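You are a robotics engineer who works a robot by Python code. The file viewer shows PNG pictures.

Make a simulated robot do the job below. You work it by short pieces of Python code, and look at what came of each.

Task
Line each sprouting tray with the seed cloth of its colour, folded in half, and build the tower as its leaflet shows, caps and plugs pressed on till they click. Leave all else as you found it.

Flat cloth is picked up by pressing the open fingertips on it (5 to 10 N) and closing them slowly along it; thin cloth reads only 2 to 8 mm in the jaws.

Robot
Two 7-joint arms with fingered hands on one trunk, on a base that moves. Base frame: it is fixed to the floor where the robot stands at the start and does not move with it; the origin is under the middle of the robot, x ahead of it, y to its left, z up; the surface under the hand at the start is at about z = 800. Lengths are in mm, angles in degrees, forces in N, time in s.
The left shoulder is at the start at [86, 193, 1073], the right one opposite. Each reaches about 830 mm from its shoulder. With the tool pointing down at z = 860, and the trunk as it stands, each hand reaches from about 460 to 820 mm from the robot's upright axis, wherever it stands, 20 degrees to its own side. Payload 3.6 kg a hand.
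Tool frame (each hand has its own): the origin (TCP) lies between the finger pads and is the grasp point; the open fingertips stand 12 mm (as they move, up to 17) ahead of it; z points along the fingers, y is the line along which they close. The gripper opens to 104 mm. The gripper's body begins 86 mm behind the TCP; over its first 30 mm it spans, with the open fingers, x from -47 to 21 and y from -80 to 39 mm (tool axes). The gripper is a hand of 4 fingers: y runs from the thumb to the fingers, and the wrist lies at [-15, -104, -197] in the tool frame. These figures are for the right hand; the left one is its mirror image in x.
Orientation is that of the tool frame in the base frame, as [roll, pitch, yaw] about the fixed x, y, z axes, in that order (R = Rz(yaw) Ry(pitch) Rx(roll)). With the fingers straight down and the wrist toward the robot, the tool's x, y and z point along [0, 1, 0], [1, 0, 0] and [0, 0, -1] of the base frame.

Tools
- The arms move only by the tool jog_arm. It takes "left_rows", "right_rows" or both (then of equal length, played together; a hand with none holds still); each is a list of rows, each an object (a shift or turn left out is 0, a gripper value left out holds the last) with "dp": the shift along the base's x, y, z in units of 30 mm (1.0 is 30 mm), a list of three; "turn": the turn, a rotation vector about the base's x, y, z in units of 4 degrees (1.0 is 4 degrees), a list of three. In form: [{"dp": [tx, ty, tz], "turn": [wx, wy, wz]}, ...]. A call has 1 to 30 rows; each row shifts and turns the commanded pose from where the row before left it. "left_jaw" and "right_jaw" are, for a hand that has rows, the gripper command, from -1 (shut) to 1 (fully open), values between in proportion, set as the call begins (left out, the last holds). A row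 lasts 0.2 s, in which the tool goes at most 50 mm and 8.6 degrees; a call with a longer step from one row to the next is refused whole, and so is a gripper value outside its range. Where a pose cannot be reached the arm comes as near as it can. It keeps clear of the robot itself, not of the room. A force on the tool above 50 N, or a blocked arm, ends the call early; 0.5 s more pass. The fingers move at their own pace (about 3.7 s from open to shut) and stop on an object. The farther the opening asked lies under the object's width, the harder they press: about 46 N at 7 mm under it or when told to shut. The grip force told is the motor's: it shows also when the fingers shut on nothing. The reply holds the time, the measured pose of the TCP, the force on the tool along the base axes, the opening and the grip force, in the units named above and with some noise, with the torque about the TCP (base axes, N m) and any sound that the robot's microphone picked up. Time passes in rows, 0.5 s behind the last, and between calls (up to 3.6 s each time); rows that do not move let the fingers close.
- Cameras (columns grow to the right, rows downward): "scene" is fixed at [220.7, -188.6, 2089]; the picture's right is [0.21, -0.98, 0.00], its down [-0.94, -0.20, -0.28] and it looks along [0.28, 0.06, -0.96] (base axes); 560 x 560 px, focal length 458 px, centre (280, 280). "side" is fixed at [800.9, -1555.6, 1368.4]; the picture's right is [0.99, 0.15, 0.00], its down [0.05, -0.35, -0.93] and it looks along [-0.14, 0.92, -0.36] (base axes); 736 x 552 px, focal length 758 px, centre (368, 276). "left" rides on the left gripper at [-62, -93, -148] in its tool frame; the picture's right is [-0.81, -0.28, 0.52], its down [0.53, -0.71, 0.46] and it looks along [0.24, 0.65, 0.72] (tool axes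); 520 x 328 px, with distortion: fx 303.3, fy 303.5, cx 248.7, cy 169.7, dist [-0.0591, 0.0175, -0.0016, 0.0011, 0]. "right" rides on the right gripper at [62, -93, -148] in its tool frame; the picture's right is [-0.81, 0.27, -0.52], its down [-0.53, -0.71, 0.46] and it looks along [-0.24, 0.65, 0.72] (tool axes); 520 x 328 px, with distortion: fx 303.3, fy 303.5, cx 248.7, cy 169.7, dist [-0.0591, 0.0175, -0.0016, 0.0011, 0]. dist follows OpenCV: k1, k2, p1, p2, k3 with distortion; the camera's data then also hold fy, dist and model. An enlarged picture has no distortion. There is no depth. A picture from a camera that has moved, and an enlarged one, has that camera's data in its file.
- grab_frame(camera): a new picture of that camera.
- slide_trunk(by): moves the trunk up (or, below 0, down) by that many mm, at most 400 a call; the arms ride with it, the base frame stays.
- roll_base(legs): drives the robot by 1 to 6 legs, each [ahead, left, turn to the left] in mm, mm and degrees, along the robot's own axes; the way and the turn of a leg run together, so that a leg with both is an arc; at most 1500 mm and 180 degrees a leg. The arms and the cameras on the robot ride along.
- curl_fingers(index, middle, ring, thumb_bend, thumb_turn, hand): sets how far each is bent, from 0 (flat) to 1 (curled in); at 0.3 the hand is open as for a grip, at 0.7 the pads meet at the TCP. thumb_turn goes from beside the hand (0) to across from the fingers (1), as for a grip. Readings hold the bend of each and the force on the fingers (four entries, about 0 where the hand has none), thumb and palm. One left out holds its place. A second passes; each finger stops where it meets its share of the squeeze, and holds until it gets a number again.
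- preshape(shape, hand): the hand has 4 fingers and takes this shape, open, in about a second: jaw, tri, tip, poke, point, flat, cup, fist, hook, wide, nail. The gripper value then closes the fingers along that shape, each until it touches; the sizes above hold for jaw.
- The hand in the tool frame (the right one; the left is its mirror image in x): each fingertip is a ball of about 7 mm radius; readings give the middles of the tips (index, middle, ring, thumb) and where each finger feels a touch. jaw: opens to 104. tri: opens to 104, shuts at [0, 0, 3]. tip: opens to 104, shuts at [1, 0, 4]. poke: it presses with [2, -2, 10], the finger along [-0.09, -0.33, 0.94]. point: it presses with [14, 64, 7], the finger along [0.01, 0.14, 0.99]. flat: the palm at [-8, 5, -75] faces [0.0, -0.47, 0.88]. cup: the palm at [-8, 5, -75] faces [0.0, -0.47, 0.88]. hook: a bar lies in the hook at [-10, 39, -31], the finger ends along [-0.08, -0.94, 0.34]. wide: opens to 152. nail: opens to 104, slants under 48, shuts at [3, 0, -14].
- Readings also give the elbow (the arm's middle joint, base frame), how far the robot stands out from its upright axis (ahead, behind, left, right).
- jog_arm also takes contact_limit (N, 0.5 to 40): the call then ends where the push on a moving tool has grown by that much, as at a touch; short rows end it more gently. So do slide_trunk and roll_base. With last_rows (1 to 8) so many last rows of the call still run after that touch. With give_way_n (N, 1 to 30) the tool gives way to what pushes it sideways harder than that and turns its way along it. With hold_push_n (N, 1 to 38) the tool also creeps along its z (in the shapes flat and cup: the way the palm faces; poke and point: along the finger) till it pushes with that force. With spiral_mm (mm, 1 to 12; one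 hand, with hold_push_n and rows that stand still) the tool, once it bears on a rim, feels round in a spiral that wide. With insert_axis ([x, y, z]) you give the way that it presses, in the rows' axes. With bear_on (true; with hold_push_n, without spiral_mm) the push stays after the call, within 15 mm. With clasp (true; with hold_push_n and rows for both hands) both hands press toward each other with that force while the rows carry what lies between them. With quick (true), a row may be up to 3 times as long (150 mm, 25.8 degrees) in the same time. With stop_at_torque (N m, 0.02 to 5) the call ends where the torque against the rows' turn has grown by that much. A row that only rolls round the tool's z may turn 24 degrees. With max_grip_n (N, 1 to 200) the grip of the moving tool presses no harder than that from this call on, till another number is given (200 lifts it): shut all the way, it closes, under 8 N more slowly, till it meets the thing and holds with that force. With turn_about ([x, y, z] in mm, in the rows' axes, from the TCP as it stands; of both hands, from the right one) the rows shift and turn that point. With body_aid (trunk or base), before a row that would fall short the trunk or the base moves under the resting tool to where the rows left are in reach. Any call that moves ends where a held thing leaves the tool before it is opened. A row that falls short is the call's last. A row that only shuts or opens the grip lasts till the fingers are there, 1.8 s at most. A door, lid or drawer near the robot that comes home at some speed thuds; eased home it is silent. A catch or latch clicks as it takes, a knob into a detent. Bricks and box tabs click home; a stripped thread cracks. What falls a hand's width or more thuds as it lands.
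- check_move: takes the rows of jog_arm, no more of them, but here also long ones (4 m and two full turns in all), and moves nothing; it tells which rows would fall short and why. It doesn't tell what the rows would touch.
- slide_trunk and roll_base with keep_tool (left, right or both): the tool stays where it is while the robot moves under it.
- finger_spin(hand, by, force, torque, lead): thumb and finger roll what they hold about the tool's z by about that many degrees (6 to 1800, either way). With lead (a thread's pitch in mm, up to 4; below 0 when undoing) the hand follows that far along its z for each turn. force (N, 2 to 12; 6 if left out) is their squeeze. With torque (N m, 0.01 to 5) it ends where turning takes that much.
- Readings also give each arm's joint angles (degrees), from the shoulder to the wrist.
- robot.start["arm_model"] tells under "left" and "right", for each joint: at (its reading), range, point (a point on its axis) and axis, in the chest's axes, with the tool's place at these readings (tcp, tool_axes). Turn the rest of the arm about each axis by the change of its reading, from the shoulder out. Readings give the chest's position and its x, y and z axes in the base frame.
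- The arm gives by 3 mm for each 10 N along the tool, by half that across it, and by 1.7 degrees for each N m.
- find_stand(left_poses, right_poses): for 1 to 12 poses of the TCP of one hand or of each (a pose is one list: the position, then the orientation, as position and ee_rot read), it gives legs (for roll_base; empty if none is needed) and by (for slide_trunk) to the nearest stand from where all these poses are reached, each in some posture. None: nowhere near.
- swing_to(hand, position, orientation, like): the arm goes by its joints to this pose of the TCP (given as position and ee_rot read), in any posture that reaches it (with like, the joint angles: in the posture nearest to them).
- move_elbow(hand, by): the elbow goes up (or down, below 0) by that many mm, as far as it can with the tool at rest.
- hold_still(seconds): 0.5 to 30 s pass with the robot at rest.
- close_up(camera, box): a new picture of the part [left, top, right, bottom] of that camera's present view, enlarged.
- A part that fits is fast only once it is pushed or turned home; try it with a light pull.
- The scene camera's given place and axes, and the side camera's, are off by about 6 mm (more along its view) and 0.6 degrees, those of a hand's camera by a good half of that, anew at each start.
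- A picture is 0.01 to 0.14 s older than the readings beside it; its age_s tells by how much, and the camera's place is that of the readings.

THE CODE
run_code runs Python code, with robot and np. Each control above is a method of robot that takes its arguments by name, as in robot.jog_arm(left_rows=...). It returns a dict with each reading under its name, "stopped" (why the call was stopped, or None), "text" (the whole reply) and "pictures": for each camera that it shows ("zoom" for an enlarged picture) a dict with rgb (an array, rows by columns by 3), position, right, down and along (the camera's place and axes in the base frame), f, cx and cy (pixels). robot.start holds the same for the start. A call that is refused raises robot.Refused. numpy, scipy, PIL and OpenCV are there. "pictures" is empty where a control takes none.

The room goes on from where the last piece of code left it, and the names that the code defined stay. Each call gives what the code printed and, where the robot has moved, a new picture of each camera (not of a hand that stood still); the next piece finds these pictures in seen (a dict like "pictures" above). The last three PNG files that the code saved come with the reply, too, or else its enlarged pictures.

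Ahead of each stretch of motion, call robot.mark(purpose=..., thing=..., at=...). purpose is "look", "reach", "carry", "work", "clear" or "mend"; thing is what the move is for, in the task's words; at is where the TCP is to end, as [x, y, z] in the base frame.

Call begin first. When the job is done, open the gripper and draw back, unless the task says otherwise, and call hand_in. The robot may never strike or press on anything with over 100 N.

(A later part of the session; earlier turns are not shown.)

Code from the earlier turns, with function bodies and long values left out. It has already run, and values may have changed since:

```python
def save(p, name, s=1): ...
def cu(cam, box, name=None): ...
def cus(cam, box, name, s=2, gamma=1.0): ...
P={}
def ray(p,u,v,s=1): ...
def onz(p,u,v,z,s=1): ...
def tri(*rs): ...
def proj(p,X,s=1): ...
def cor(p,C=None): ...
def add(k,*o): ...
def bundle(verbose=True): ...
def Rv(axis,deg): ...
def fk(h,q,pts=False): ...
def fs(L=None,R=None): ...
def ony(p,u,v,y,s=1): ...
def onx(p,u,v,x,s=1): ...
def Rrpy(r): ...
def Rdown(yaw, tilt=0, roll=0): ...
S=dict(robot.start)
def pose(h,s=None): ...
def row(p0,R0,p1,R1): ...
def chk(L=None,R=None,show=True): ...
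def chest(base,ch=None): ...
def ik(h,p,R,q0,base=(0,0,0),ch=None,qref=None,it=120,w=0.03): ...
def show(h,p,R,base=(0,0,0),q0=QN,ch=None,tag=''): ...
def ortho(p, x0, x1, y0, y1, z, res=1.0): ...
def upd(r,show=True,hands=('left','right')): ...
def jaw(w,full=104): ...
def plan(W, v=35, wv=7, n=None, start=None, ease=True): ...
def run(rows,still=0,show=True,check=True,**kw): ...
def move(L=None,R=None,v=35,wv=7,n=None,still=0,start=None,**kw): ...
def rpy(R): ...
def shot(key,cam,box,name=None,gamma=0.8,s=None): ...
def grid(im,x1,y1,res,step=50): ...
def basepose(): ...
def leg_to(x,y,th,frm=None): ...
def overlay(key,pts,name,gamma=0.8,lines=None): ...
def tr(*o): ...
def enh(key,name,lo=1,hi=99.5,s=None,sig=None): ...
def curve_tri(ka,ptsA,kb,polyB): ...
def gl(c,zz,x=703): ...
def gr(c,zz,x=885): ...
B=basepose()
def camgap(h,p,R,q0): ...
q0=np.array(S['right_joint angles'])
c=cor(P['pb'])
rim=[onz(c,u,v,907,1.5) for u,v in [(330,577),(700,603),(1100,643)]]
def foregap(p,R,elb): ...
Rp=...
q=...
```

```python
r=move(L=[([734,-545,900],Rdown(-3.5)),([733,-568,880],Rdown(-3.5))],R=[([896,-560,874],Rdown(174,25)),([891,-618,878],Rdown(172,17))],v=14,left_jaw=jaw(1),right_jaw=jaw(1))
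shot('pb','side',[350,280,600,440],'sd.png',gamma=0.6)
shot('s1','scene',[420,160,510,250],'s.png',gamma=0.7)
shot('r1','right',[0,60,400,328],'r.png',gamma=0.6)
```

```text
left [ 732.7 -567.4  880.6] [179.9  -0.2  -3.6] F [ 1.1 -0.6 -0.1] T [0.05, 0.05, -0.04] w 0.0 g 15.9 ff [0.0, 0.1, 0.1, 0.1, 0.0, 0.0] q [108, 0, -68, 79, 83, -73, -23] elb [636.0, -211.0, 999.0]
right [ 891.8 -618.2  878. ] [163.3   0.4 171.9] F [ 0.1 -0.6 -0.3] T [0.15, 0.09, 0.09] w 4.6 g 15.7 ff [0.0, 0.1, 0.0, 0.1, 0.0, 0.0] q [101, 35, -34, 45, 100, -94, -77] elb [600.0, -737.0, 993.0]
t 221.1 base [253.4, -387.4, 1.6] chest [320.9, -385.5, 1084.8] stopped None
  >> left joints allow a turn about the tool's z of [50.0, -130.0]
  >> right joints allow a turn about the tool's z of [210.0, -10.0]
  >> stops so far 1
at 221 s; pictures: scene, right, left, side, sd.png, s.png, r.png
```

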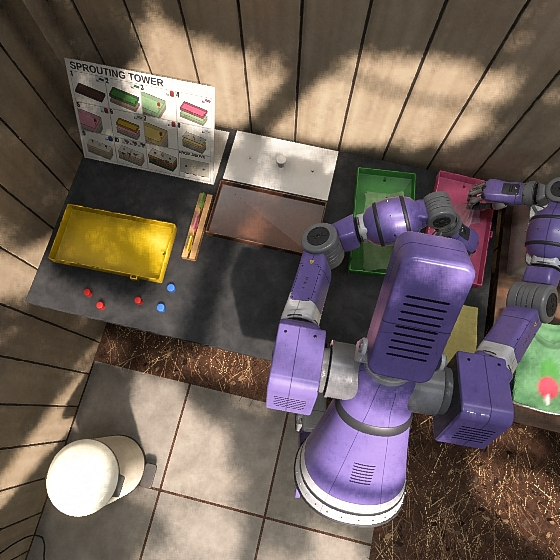

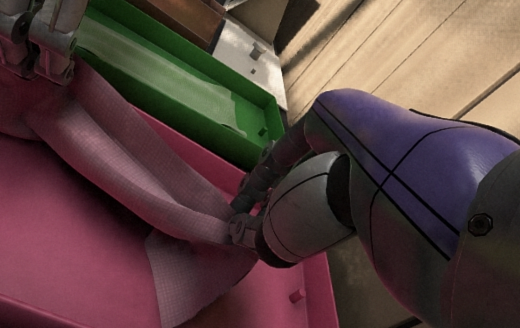

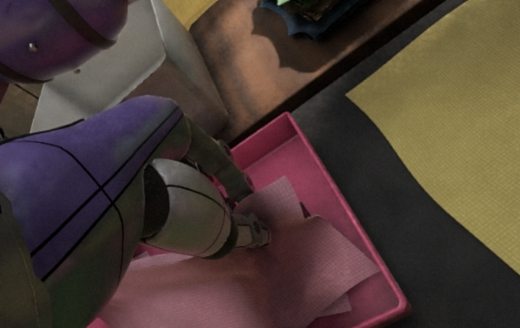

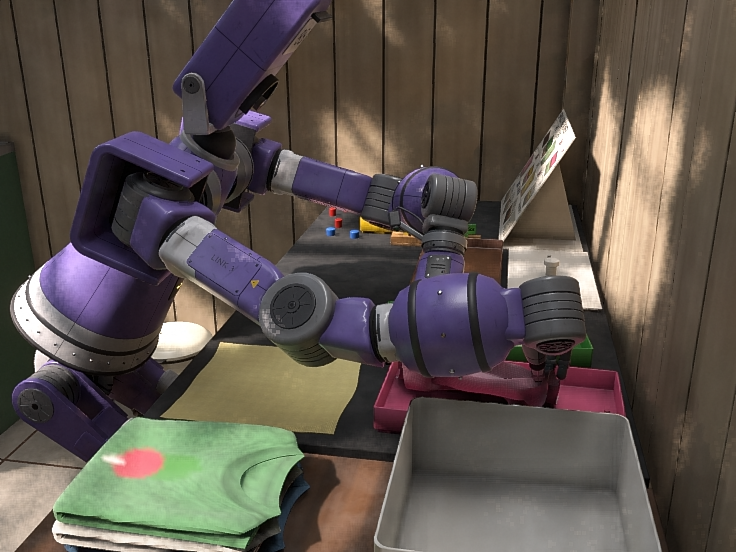

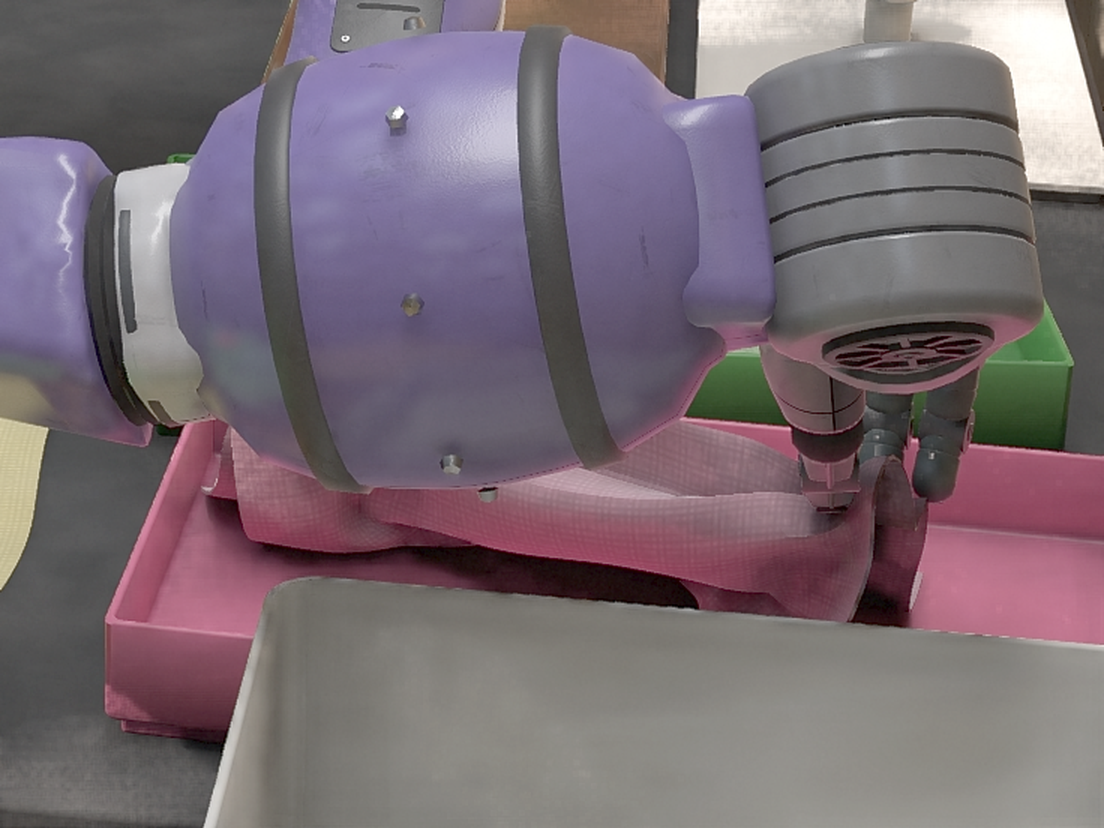

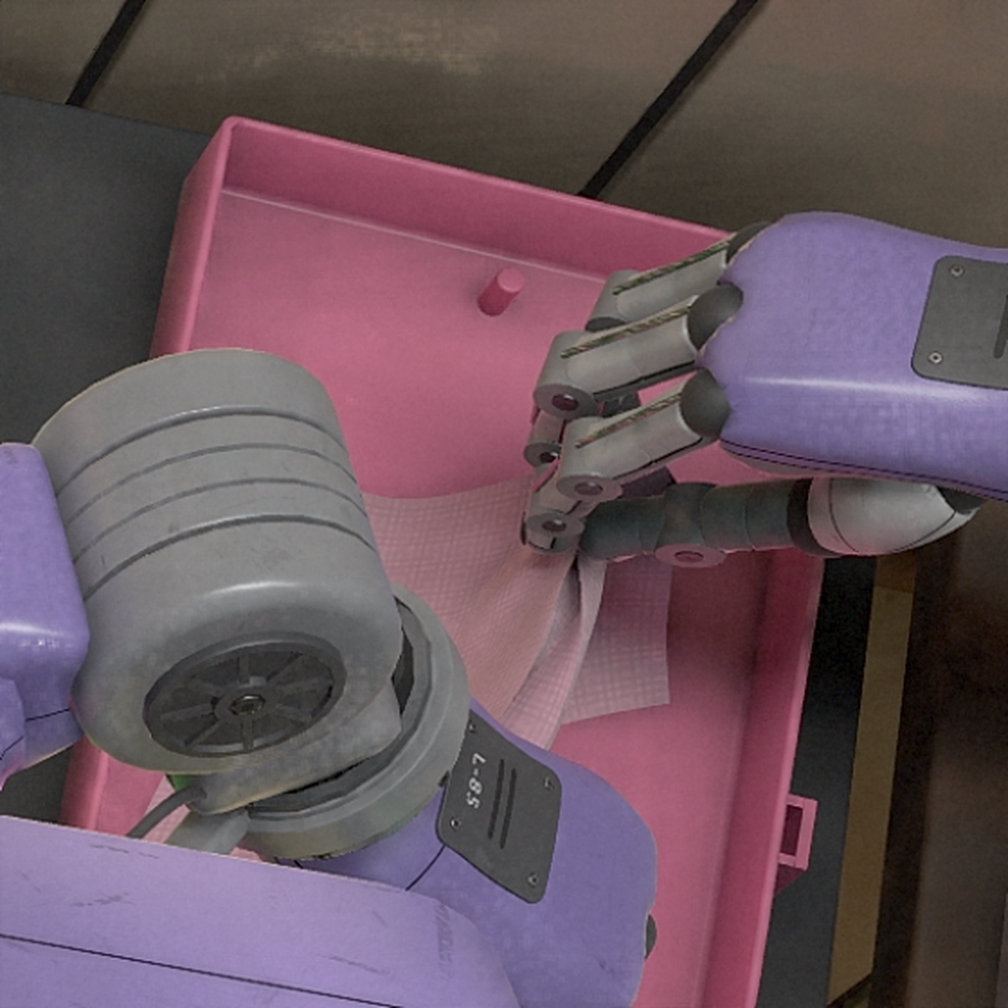

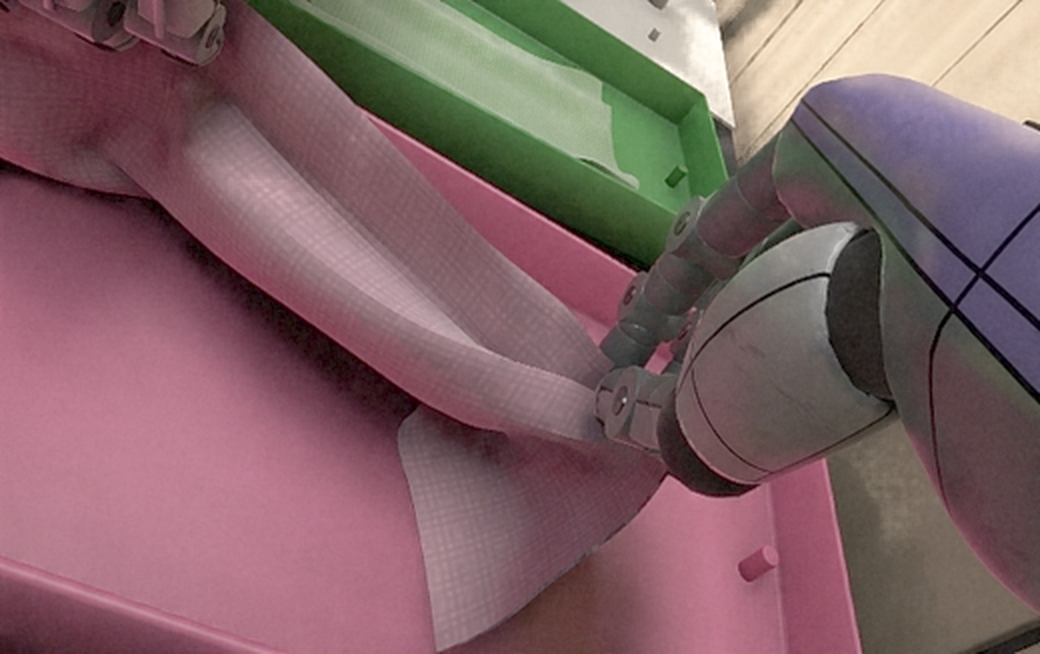

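```python
robot.mark(purpose='mend',thing='pink seed cloth',at=[870,-462,905])
Lp=[([734,-550,893],Rdown(-3.5)),([735,-540,900],Rdown(0)),([735,-538,902],Rdown(3)),([735,-538,900],Rdown(3))]
Rp=[([890,-565,915],Rdown(177,24)),([880,-495,934],Rdown(185,28)),([871,-460,930],Rdown(188,30)),([873,-461,903],Rdown(188,30))]
c=chk(Lp,Rp)
q=np.array(S['right_joint angles'])
for (p,R),(pl,_) in zip(Rp,Lp):
    s=ik('right',p,R,q,B,None,qref=q); q=s['q']; print(p,s['q'].round(),s['elbow'].round(),foregap(p,R,s['elbow']),camgap('right',p,R,q),np.linalg.norm(np.array(p)-pl).round())
if 'every row' in c['text']:
    r=move(L=Lp,R=Rp,v=22,left_jaw=jaw(1),right_jaw=jaw(1))
    shot('pb','side',[350,280,600,440],'sd.png',gamma=0.6)
    shot('s1','scene',[400,150,500,250],'s.png',gamma=0.7)
    shot('r1','right',[0,60,400,328],'r.png',gamma=0.6)
```

```text
every row is in reach
left fingertips at the last pose, as now bent (base frame): [[730.0, -555.0, 897.0], [745.0, -544.0, 894.0], [762.0, -541.0, 900.0], [733.0, -536.0, 897.0]]
right fingertips at the last pose, as now bent (base frame): [[864.0, -450.0, 905.0], [883.0, -452.0, 904.0], [900.0, -452.0, 905.0], [870.0, -463.0, 902.0]]
[890, -565, 915] [104.  33. -38.  46. 109. -93. -75.] [ 612. -725. 1000.] 61 (83, 40) 158.0
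[880, -495, 934] [105.  26. -39.  46. 112. -95. -75.] [ 628. -692. 1001.] 79 (84, 37) 156.0
[871, -460, 930] [104.  24. -38.  48. 113. -93. -75.] [ 630. -678.  991.] 82 (84, 38) 159.0
[873, -461, 903] [102.  23. -38.  46. 112. -93. -78.] [ 629. -674.  981.] 71 (83, 40) 158.0
left [ 734.8 -538.4  899.9] [-179.8    0.4    3. ] F [ 0.1 -0.1  0.2] T [0.03, 0.01, -0.01] w 0.0 g 16.1 ff [0.0, 0.0, 0.1, 0.0, 0.0, 0.0] q [109, 5, -66, 86, 82, -75, -14] elb [638.0, -182.0, 1004.0]
right [ 872.5 -460.8  903.1] [ 149.7   -0.5 -171.9] F [ 0.3 -1.1 -0.7] T [0.17, 0.05, 0.0] w 4.6 g 15.7 ff [0.0, 0.1, 0.0, 0.0, 0.0, 0.0] q [101, 20, -33, 44, 107, -96, -78] elb [629.0, -664.0, 980.0]
t 224.1 base [253.4, -387.4, 1.6] chest [320.9, -385.5, 1084.9] stopped None
  >> left joints allow a turn about the tool's z of [70.0, -130.0]
  >> right joints allow a turn about the tool's z of [140.0, -10.0]
  >> stops so far 1
at 224 s; pictures: scene, right, left, side, sd.png, s.png, r.png
```

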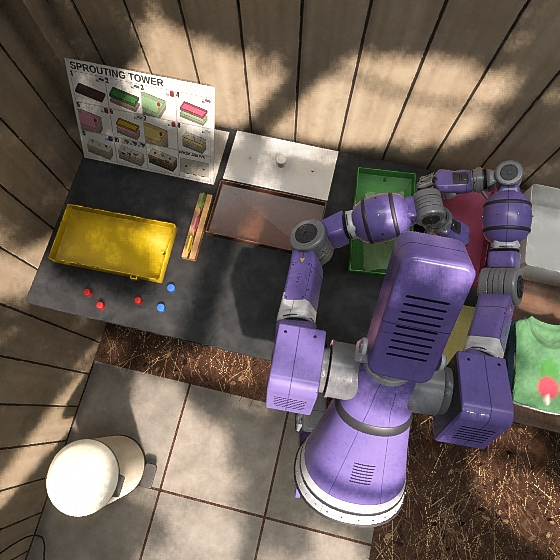

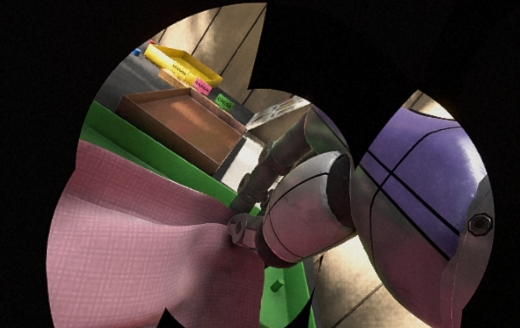

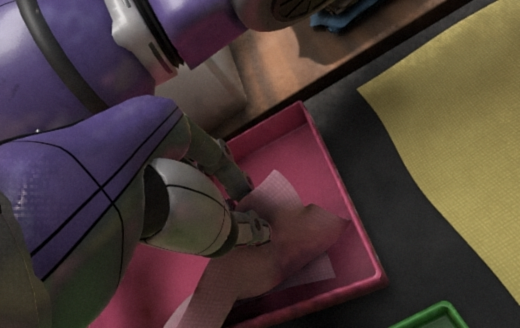

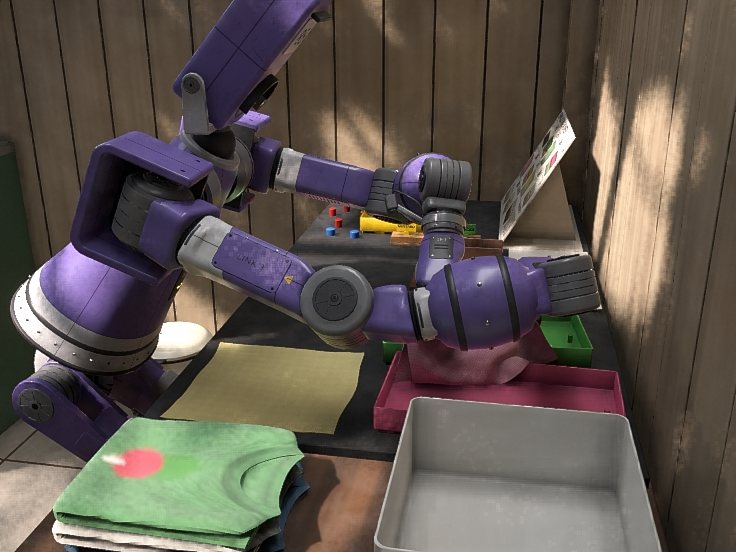

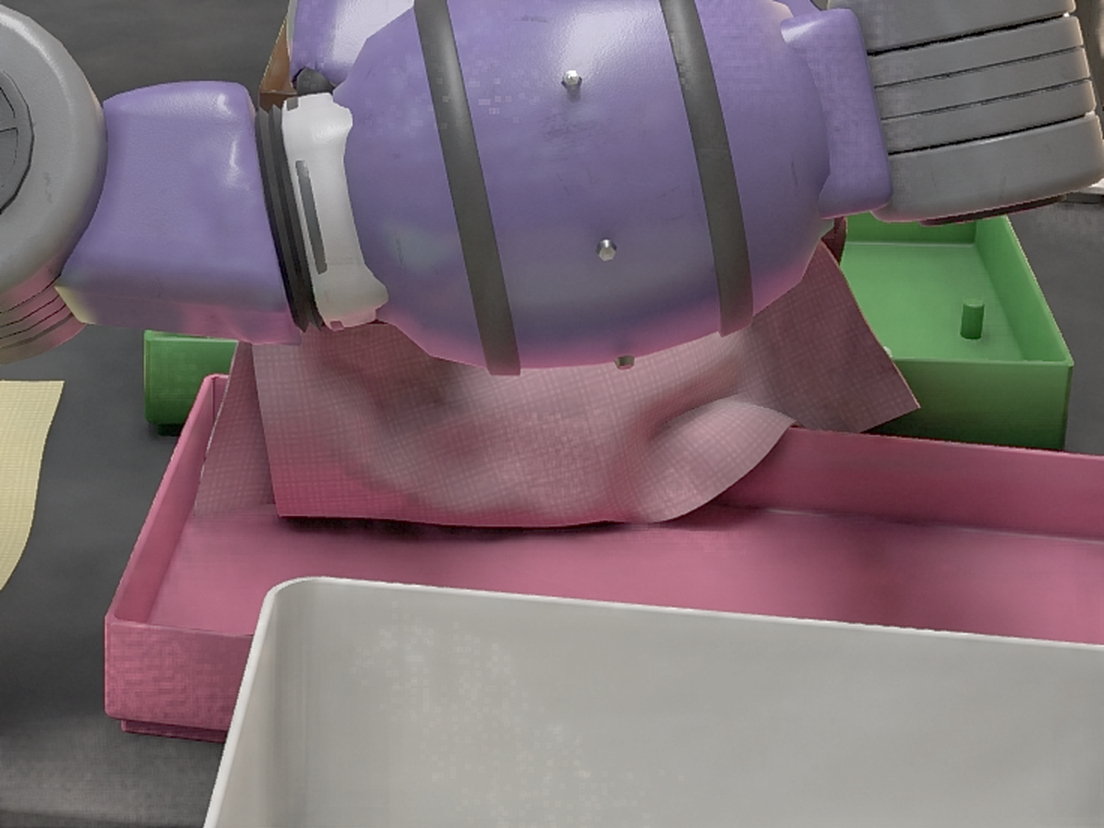

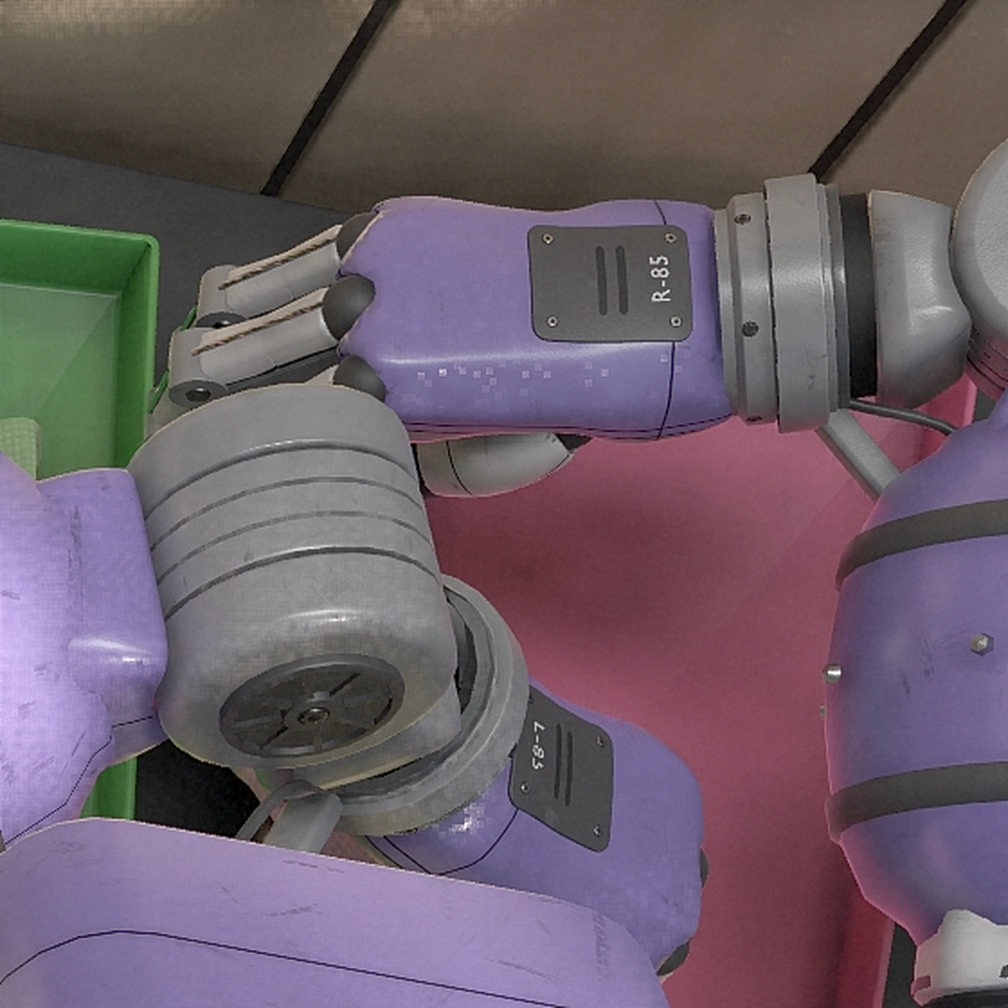

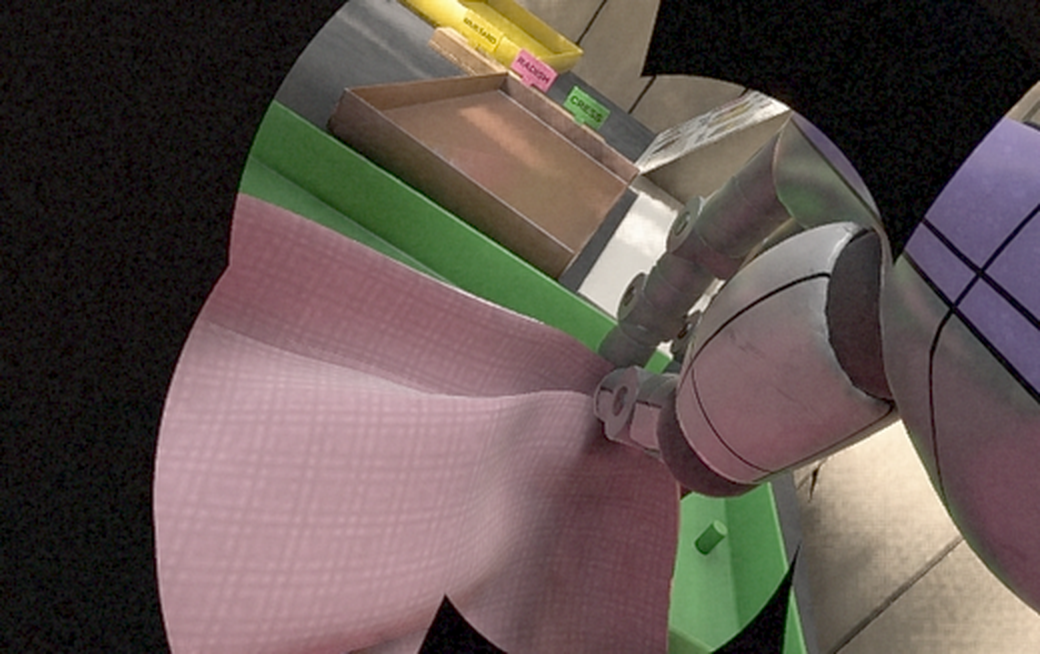

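```python
shot('l1','left',[150,140,420,328],'l.png',gamma=0.6)
```

```text
at 224 s; pictures: l.png
```

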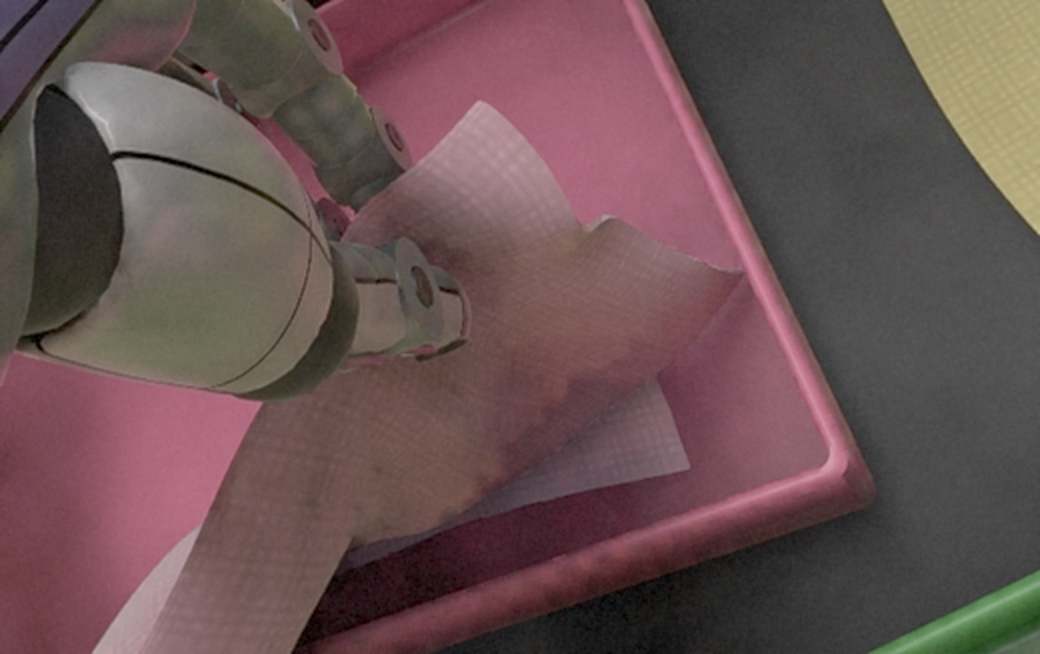

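```python
robot.mark(purpose='carry',thing='pink seed cloth',at=[893,-631,830])
Lp=[([735,-535,903],Rdown(1)),([735,-530,902],Rdown(-2)),([735,-531,890],Rdown(-3.5)),([734,-556,874],Rdown(-3.5))]
Rp=[([881,-482,876],Rdown(183,28)),([891,-525,863],Rdown(177,23)),([892,-570,861],Rdown(172,18)),([892,-602,853],Rdown(170,13))]
c=chk(Lp,Rp)
q=np.array(S['right_joint angles'])
for (p,R),(pl,_) in zip(Rp,Lp):
    s=ik('right',p,R,q,B,None,qref=q); q=s['q']; print(p,s['q'].round(),s['elbow'].round(),foregap(p,R,s['elbow']),camgap('right',p,R,q),np.linalg.norm(np.array(p)-pl).round())
if 'every row' in c['text']:
    r=move(L=Lp,R=Rp,v=13,left_jaw=jaw(1),right_jaw=jaw(1))
    shot('pb','side',[350,280,600,440],'sd.png',gamma=0.6)
    shot('l1','left',[150,140,420,328],'l.png',gamma=0.6)
    shot('r1','right',[0,60,400,328],'r.png',gamma=0.6)
```

```text
every row is in reach
left fingertips at the last pose, as now bent (base frame): [[727.0, -572.0, 871.0], [744.0, -560.0, 868.0], [761.0, -561.0, 874.0], [730.0, -556.0, 871.0]]
right fingertips at the last pose, as now bent (base frame): [[887.0, -589.0, 851.0], [904.0, -596.0, 851.0], [921.0, -602.0, 854.0], [890.0, -604.0, 852.0]]
[881, -482, 876] [ 98.  25. -36.  48. 108. -90. -78.] [ 619. -686.  966.] 48 (80, 45) 158.0
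[891, -525, 863] [ 98.  30. -37.  50. 106. -88. -76.] [ 610. -709.  969.] 33 (78, 48) 161.0
[892, -570, 861] [ 98.  35. -40.  53. 105. -86. -73.] [ 598. -735.  976.] 32 (77, 50) 164.0
[892, -602, 853] [100.  38. -44.  52. 104. -86. -73.] [ 594. -746.  985.] 38 (77, 50) 166.0
left [ 734.5 -556.   874.3] [179.8  -0.2  -3.3] F [ 2.  -0.4 -0.4] T [-0.02, 0.01, -0.02] w 0.0 g 15.6 ff [0.0, 0.0, 0.0, 0.0, 0.0, 0.0] q [107, 2, -67, 80, 82, -74, -23] elb [635.0, -201.0, 992.0]
right [ 891.9 -601.7  852.2] [167.   0. 170.] F [-1.7  0.   0. ] T [0.12, 0.05, 0.02] w 4.6 g 16.5 ff [0.0, 0.1, 0.0, 0.0, 0.0, 0.0] q [98, 35, -37, 50, 98, -89, -73] elb [595.0, -737.0, 979.0]
t 227.8 base [253.4, -387.4, 1.6] chest [320.9, -385.5, 1085.0] stopped None
  >> left joints allow a turn about the tool's z of [50.0, -130.0]
  >> right joints allow a turn about the tool's z of [140.0, -20.0]
  >> stops so far 1
at 228 s; pictures: scene, right, left, side, sd.png, l.png, r.png
```

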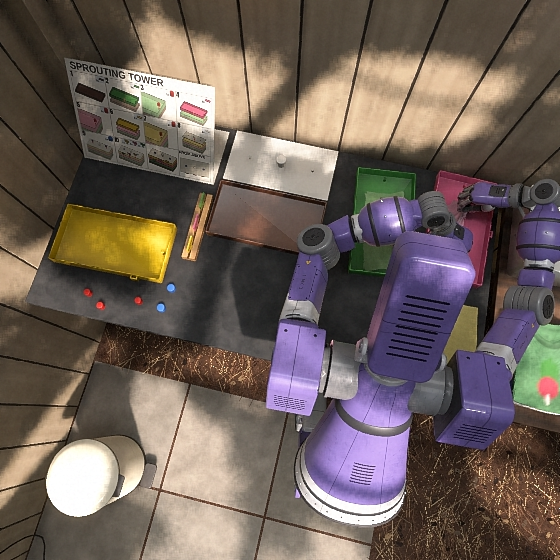

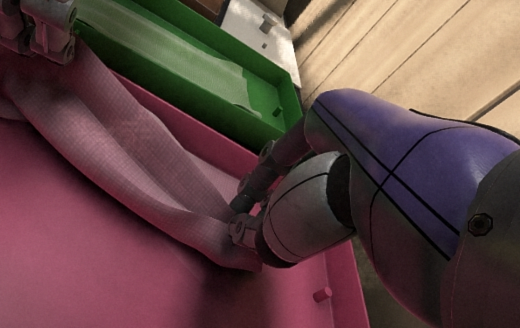

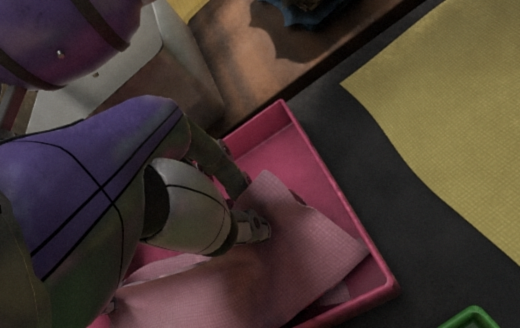

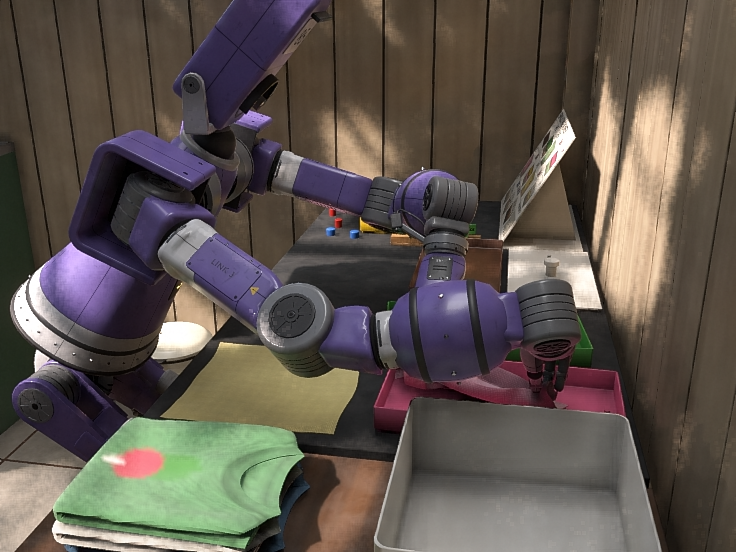

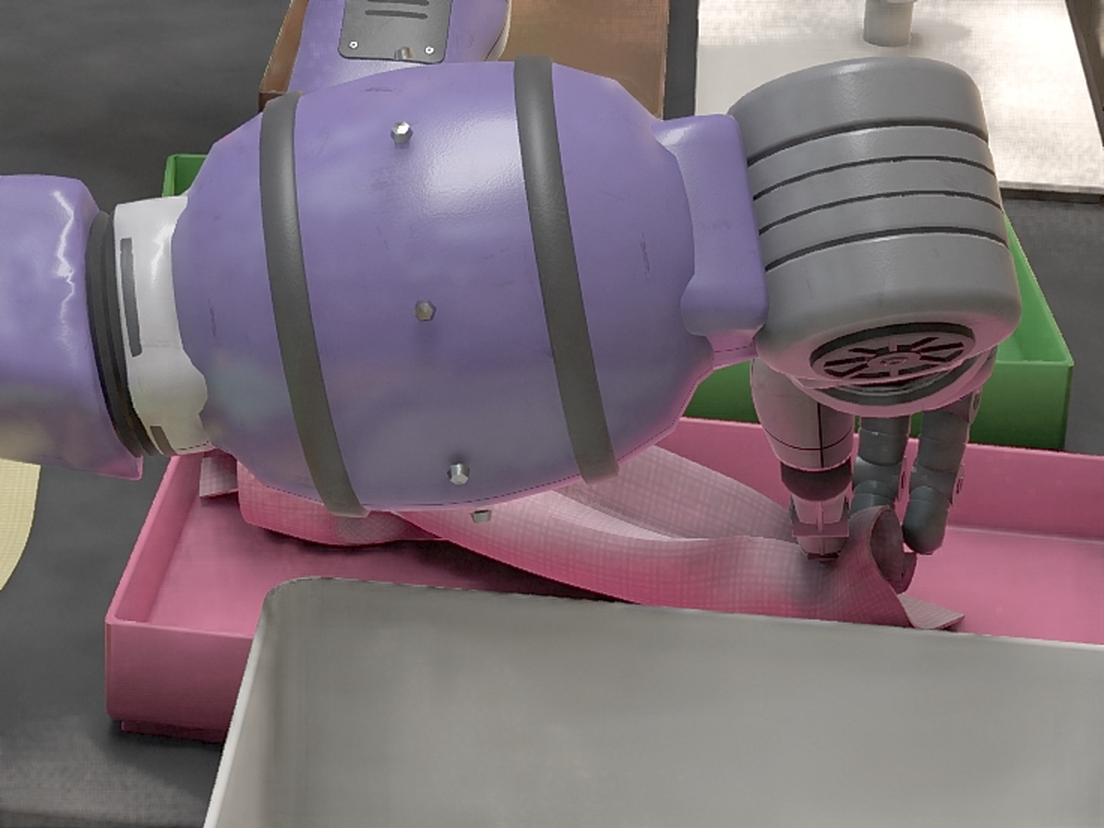

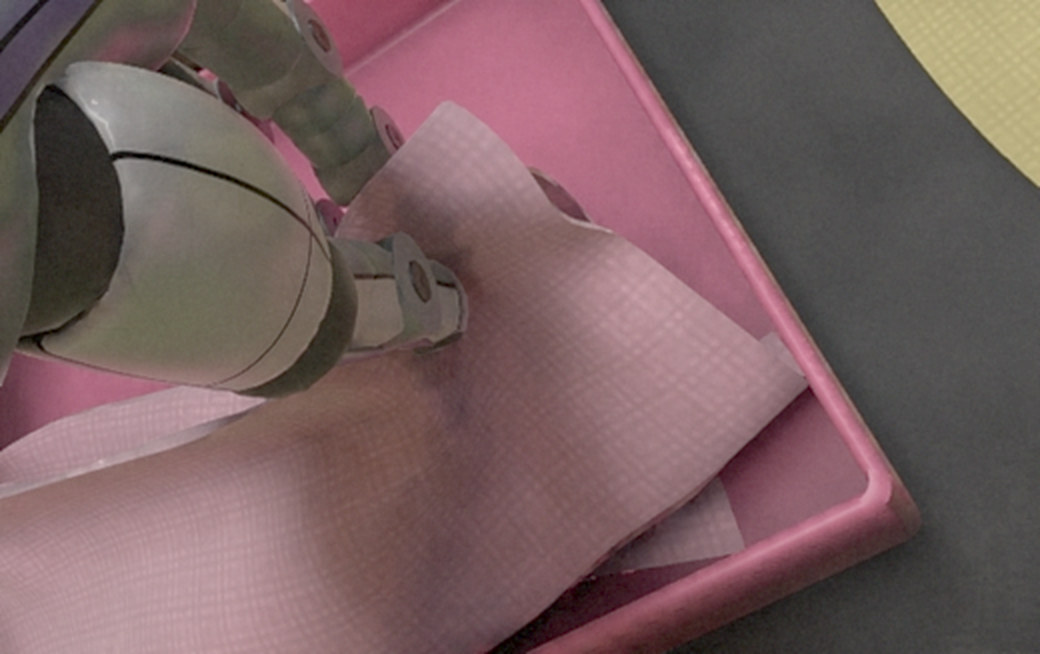

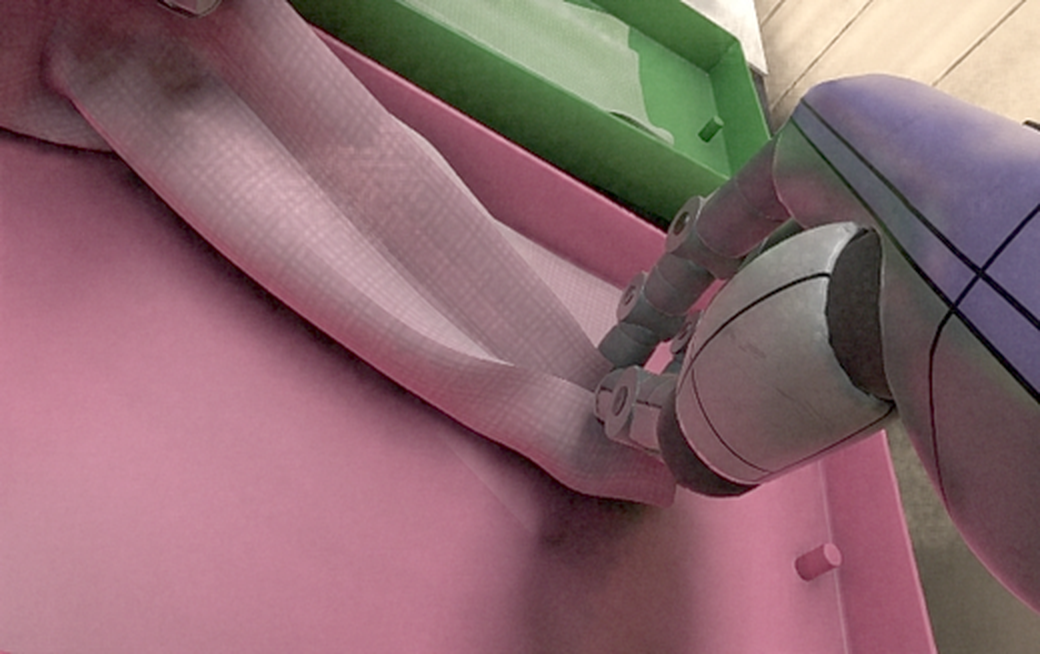

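```python
shot('s1','scene',[420,160,510,250],'s.png',gamma=0.7)
print(onz(cor(P['pb']),963,617,811,1.5).round(1),onz(cor(P['pb']),945,629,811,1.5).round(1))
shot('r1','right',[170,130,330,290],'r.png',gamma=0.6)
shot('p2','side',[520,370,590,420],'sd.png',gamma=0.6)
c=cor(P['l1']); print(onz(c,805,381,812,2).round(1),onz(c,772,333,812,2).round(1),onz(c,744,552,811,2).round(1))
```

```text
[ 937.6 -576.   811. ] [ 931.3 -584.6  811. ]
[ 687.7 -528.5  812. ] [ 687.7 -539.9  812. ] [ 715.  -507.9  811. ]
at 228 s; pictures: s.png, r.png, sd.png
```

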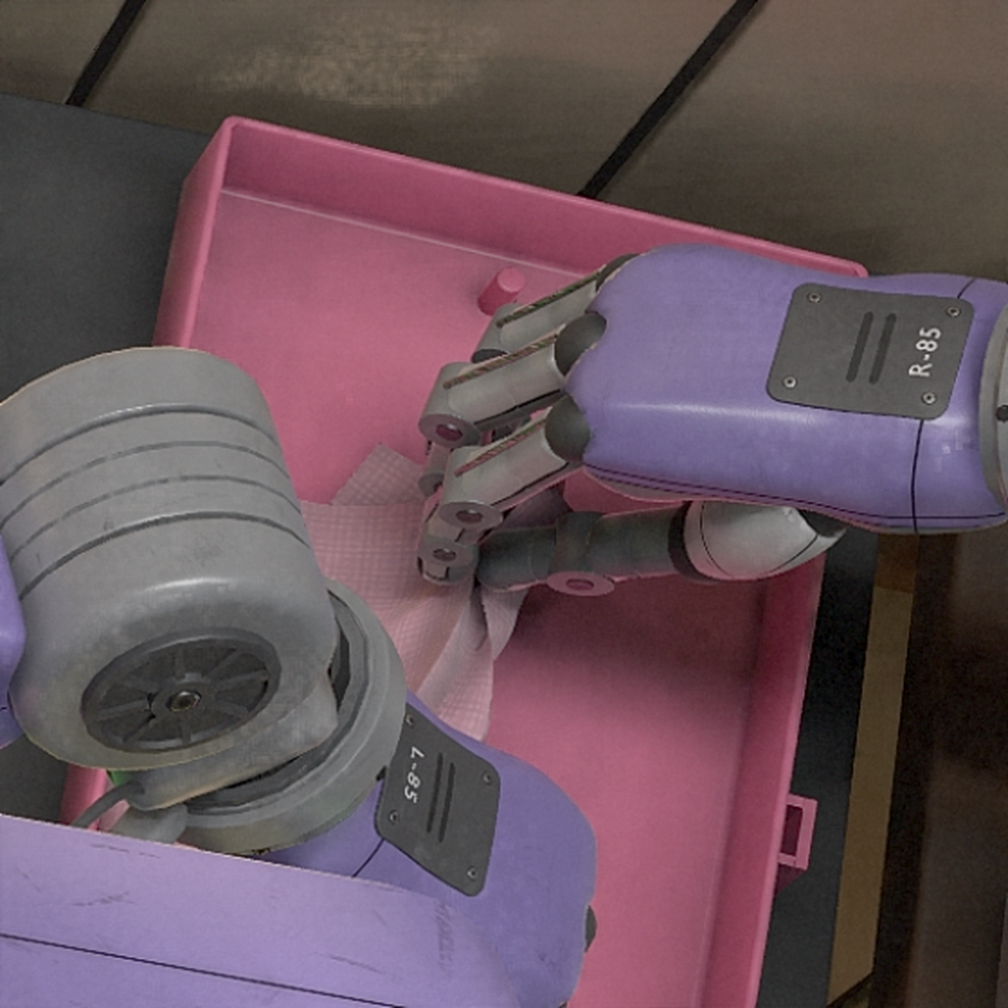

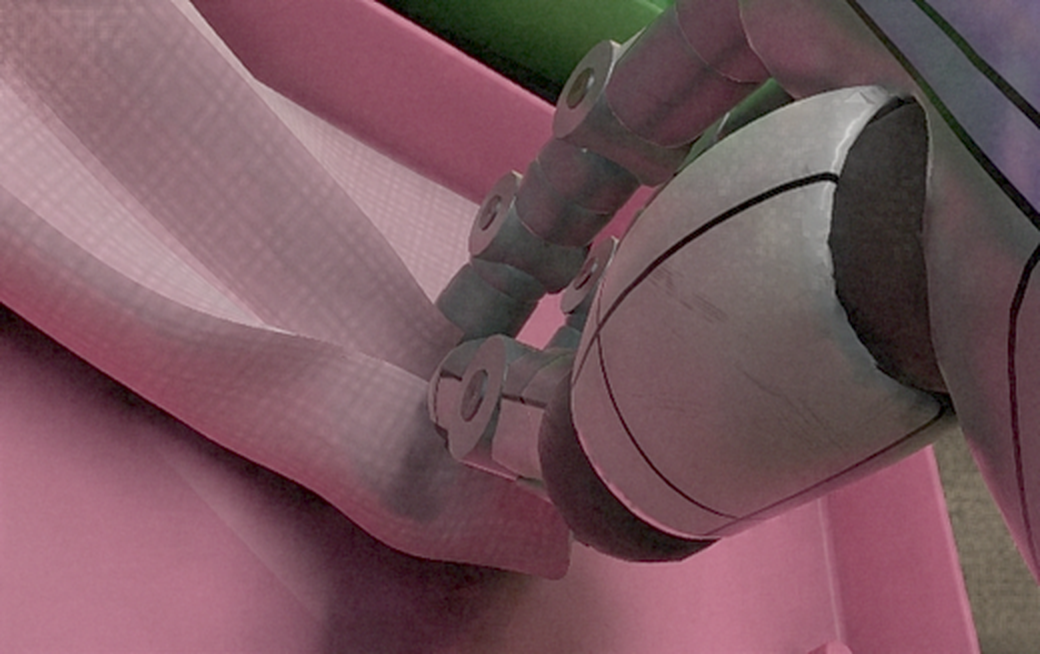

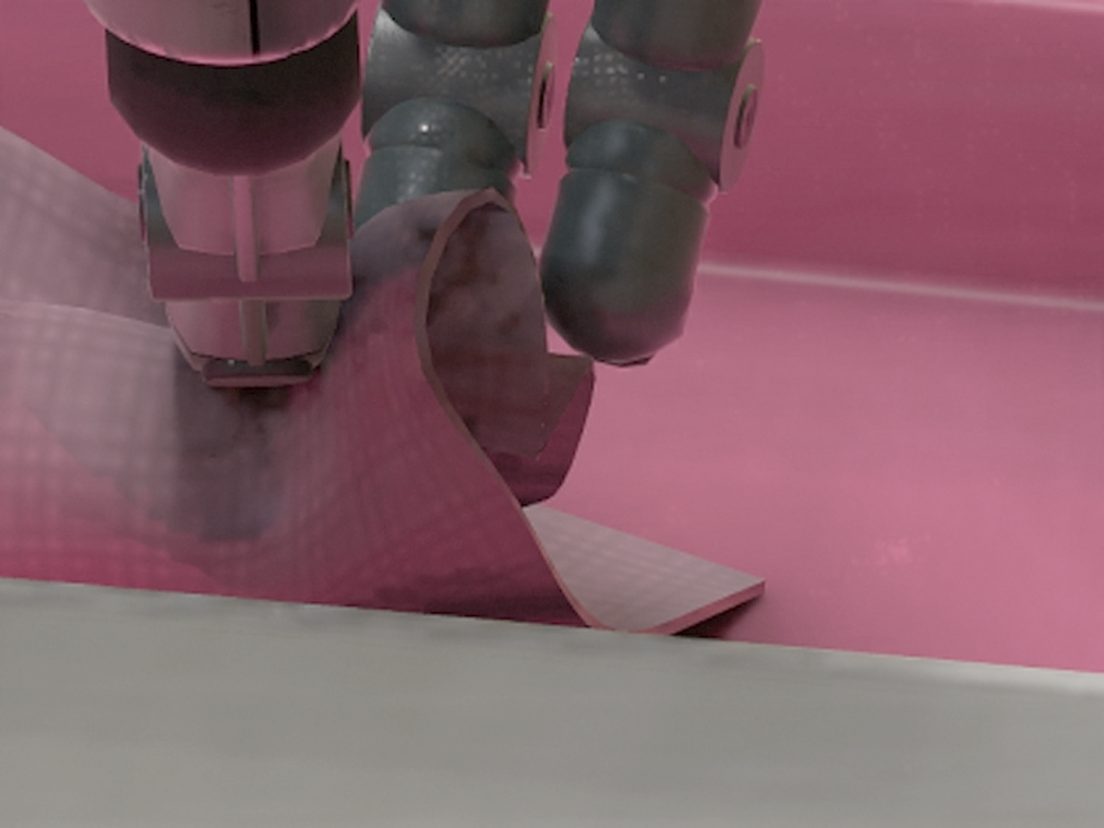

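```python
Lp=[([737,-581,852],Rdown(-3.5)),([738,-600,829],Rdown(-3.5,-8))]
Rp=[([896,-612,840],Rdown(170,14)),([899,-619,827],Rdown(170,14))]
c=chk(Lp,Rp)
q=np.array(S['right_joint angles'])
for (p,R),(pl,_) in zip(Rp,Lp):
    s=ik('right',p,R,q,B,None,qref=q); q=s['q']; print(p,s['q'].round(),s['elbow'].round(),foregap(p,R,s['elbow']),camgap('right',p,R,q),np.linalg.norm(np.array(p)-pl).round())
if 'every row' in c['text']:
    r=move(L=Lp,R=Rp,v=12,left_jaw=jaw(1),right_jaw=jaw(1))
    shot('s1','scene',[420,160,510,250],'s.png',gamma=0.7)
    shot('l1','left',[150,140,420,328],'l.png',gamma=0.6)
    shot('r1','right',[0,60,400,328],'r.png',gamma=0.6)
```

```text
every row is in reach
left fingertips at the last pose, as now bent (base frame): [[731.0, -615.0, 823.0], [748.0, -604.0, 822.0], [764.0, -607.0, 828.0], [734.0, -600.0, 825.0]]
right fingertips at the last pose, as now bent (base frame): [[895.0, -607.0, 826.0], [912.0, -614.0, 826.0], [928.0, -619.0, 829.0], [896.0, -621.0, 827.0]]
[896, -612, 840] [ 99.  36. -41.  47. 102. -87. -77.] [ 597. -740.  982.] 28 (78, 49) 162.0
[899, -619, 827] [100.  35. -41.  42. 102. -88. -81.] [ 601. -735.  982.] 21 (77, 50) 162.0
left [ 738.3 -600.6  829.5] [-171.9    0.    -3.4] F [ 0.8 -0.1  0.7] T [0.02, -0.02, -0.01] w 0.0 g 15.7 ff [0.0, 0.1, 0.0, 0.0, 0.1, 0.0] q [114, -10, -82, 63, 88, -68, -25] elb [633.0, -265.0, 1025.0]
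right [ 899.5 -619.5  827.6] [166.4   0.1 170. ] F [-0.5 -0.3  0.2] T [0.08, 0.07, 0.05] w 4.6 g 15.9 ff [0.0, 0.0, 0.1, 0.0, 0.0, 0.0] q [99, 33, -37, 40, 97, -89, -81] elb [602.0, -726.9, 982.0]
t 229.8 base [253.4, -387.4, 1.6] chest [320.7, -385.5, 1085.8] stopped None
  >> left joints allow a turn about the tool's z of [20.0, -70.0]
  >> right joints allow a turn about the tool's z of [120.0, -10.0]
  >> stops so far 1
at 230 s; pictures: scene, right, left, side, s.png, l.png, r.png
```

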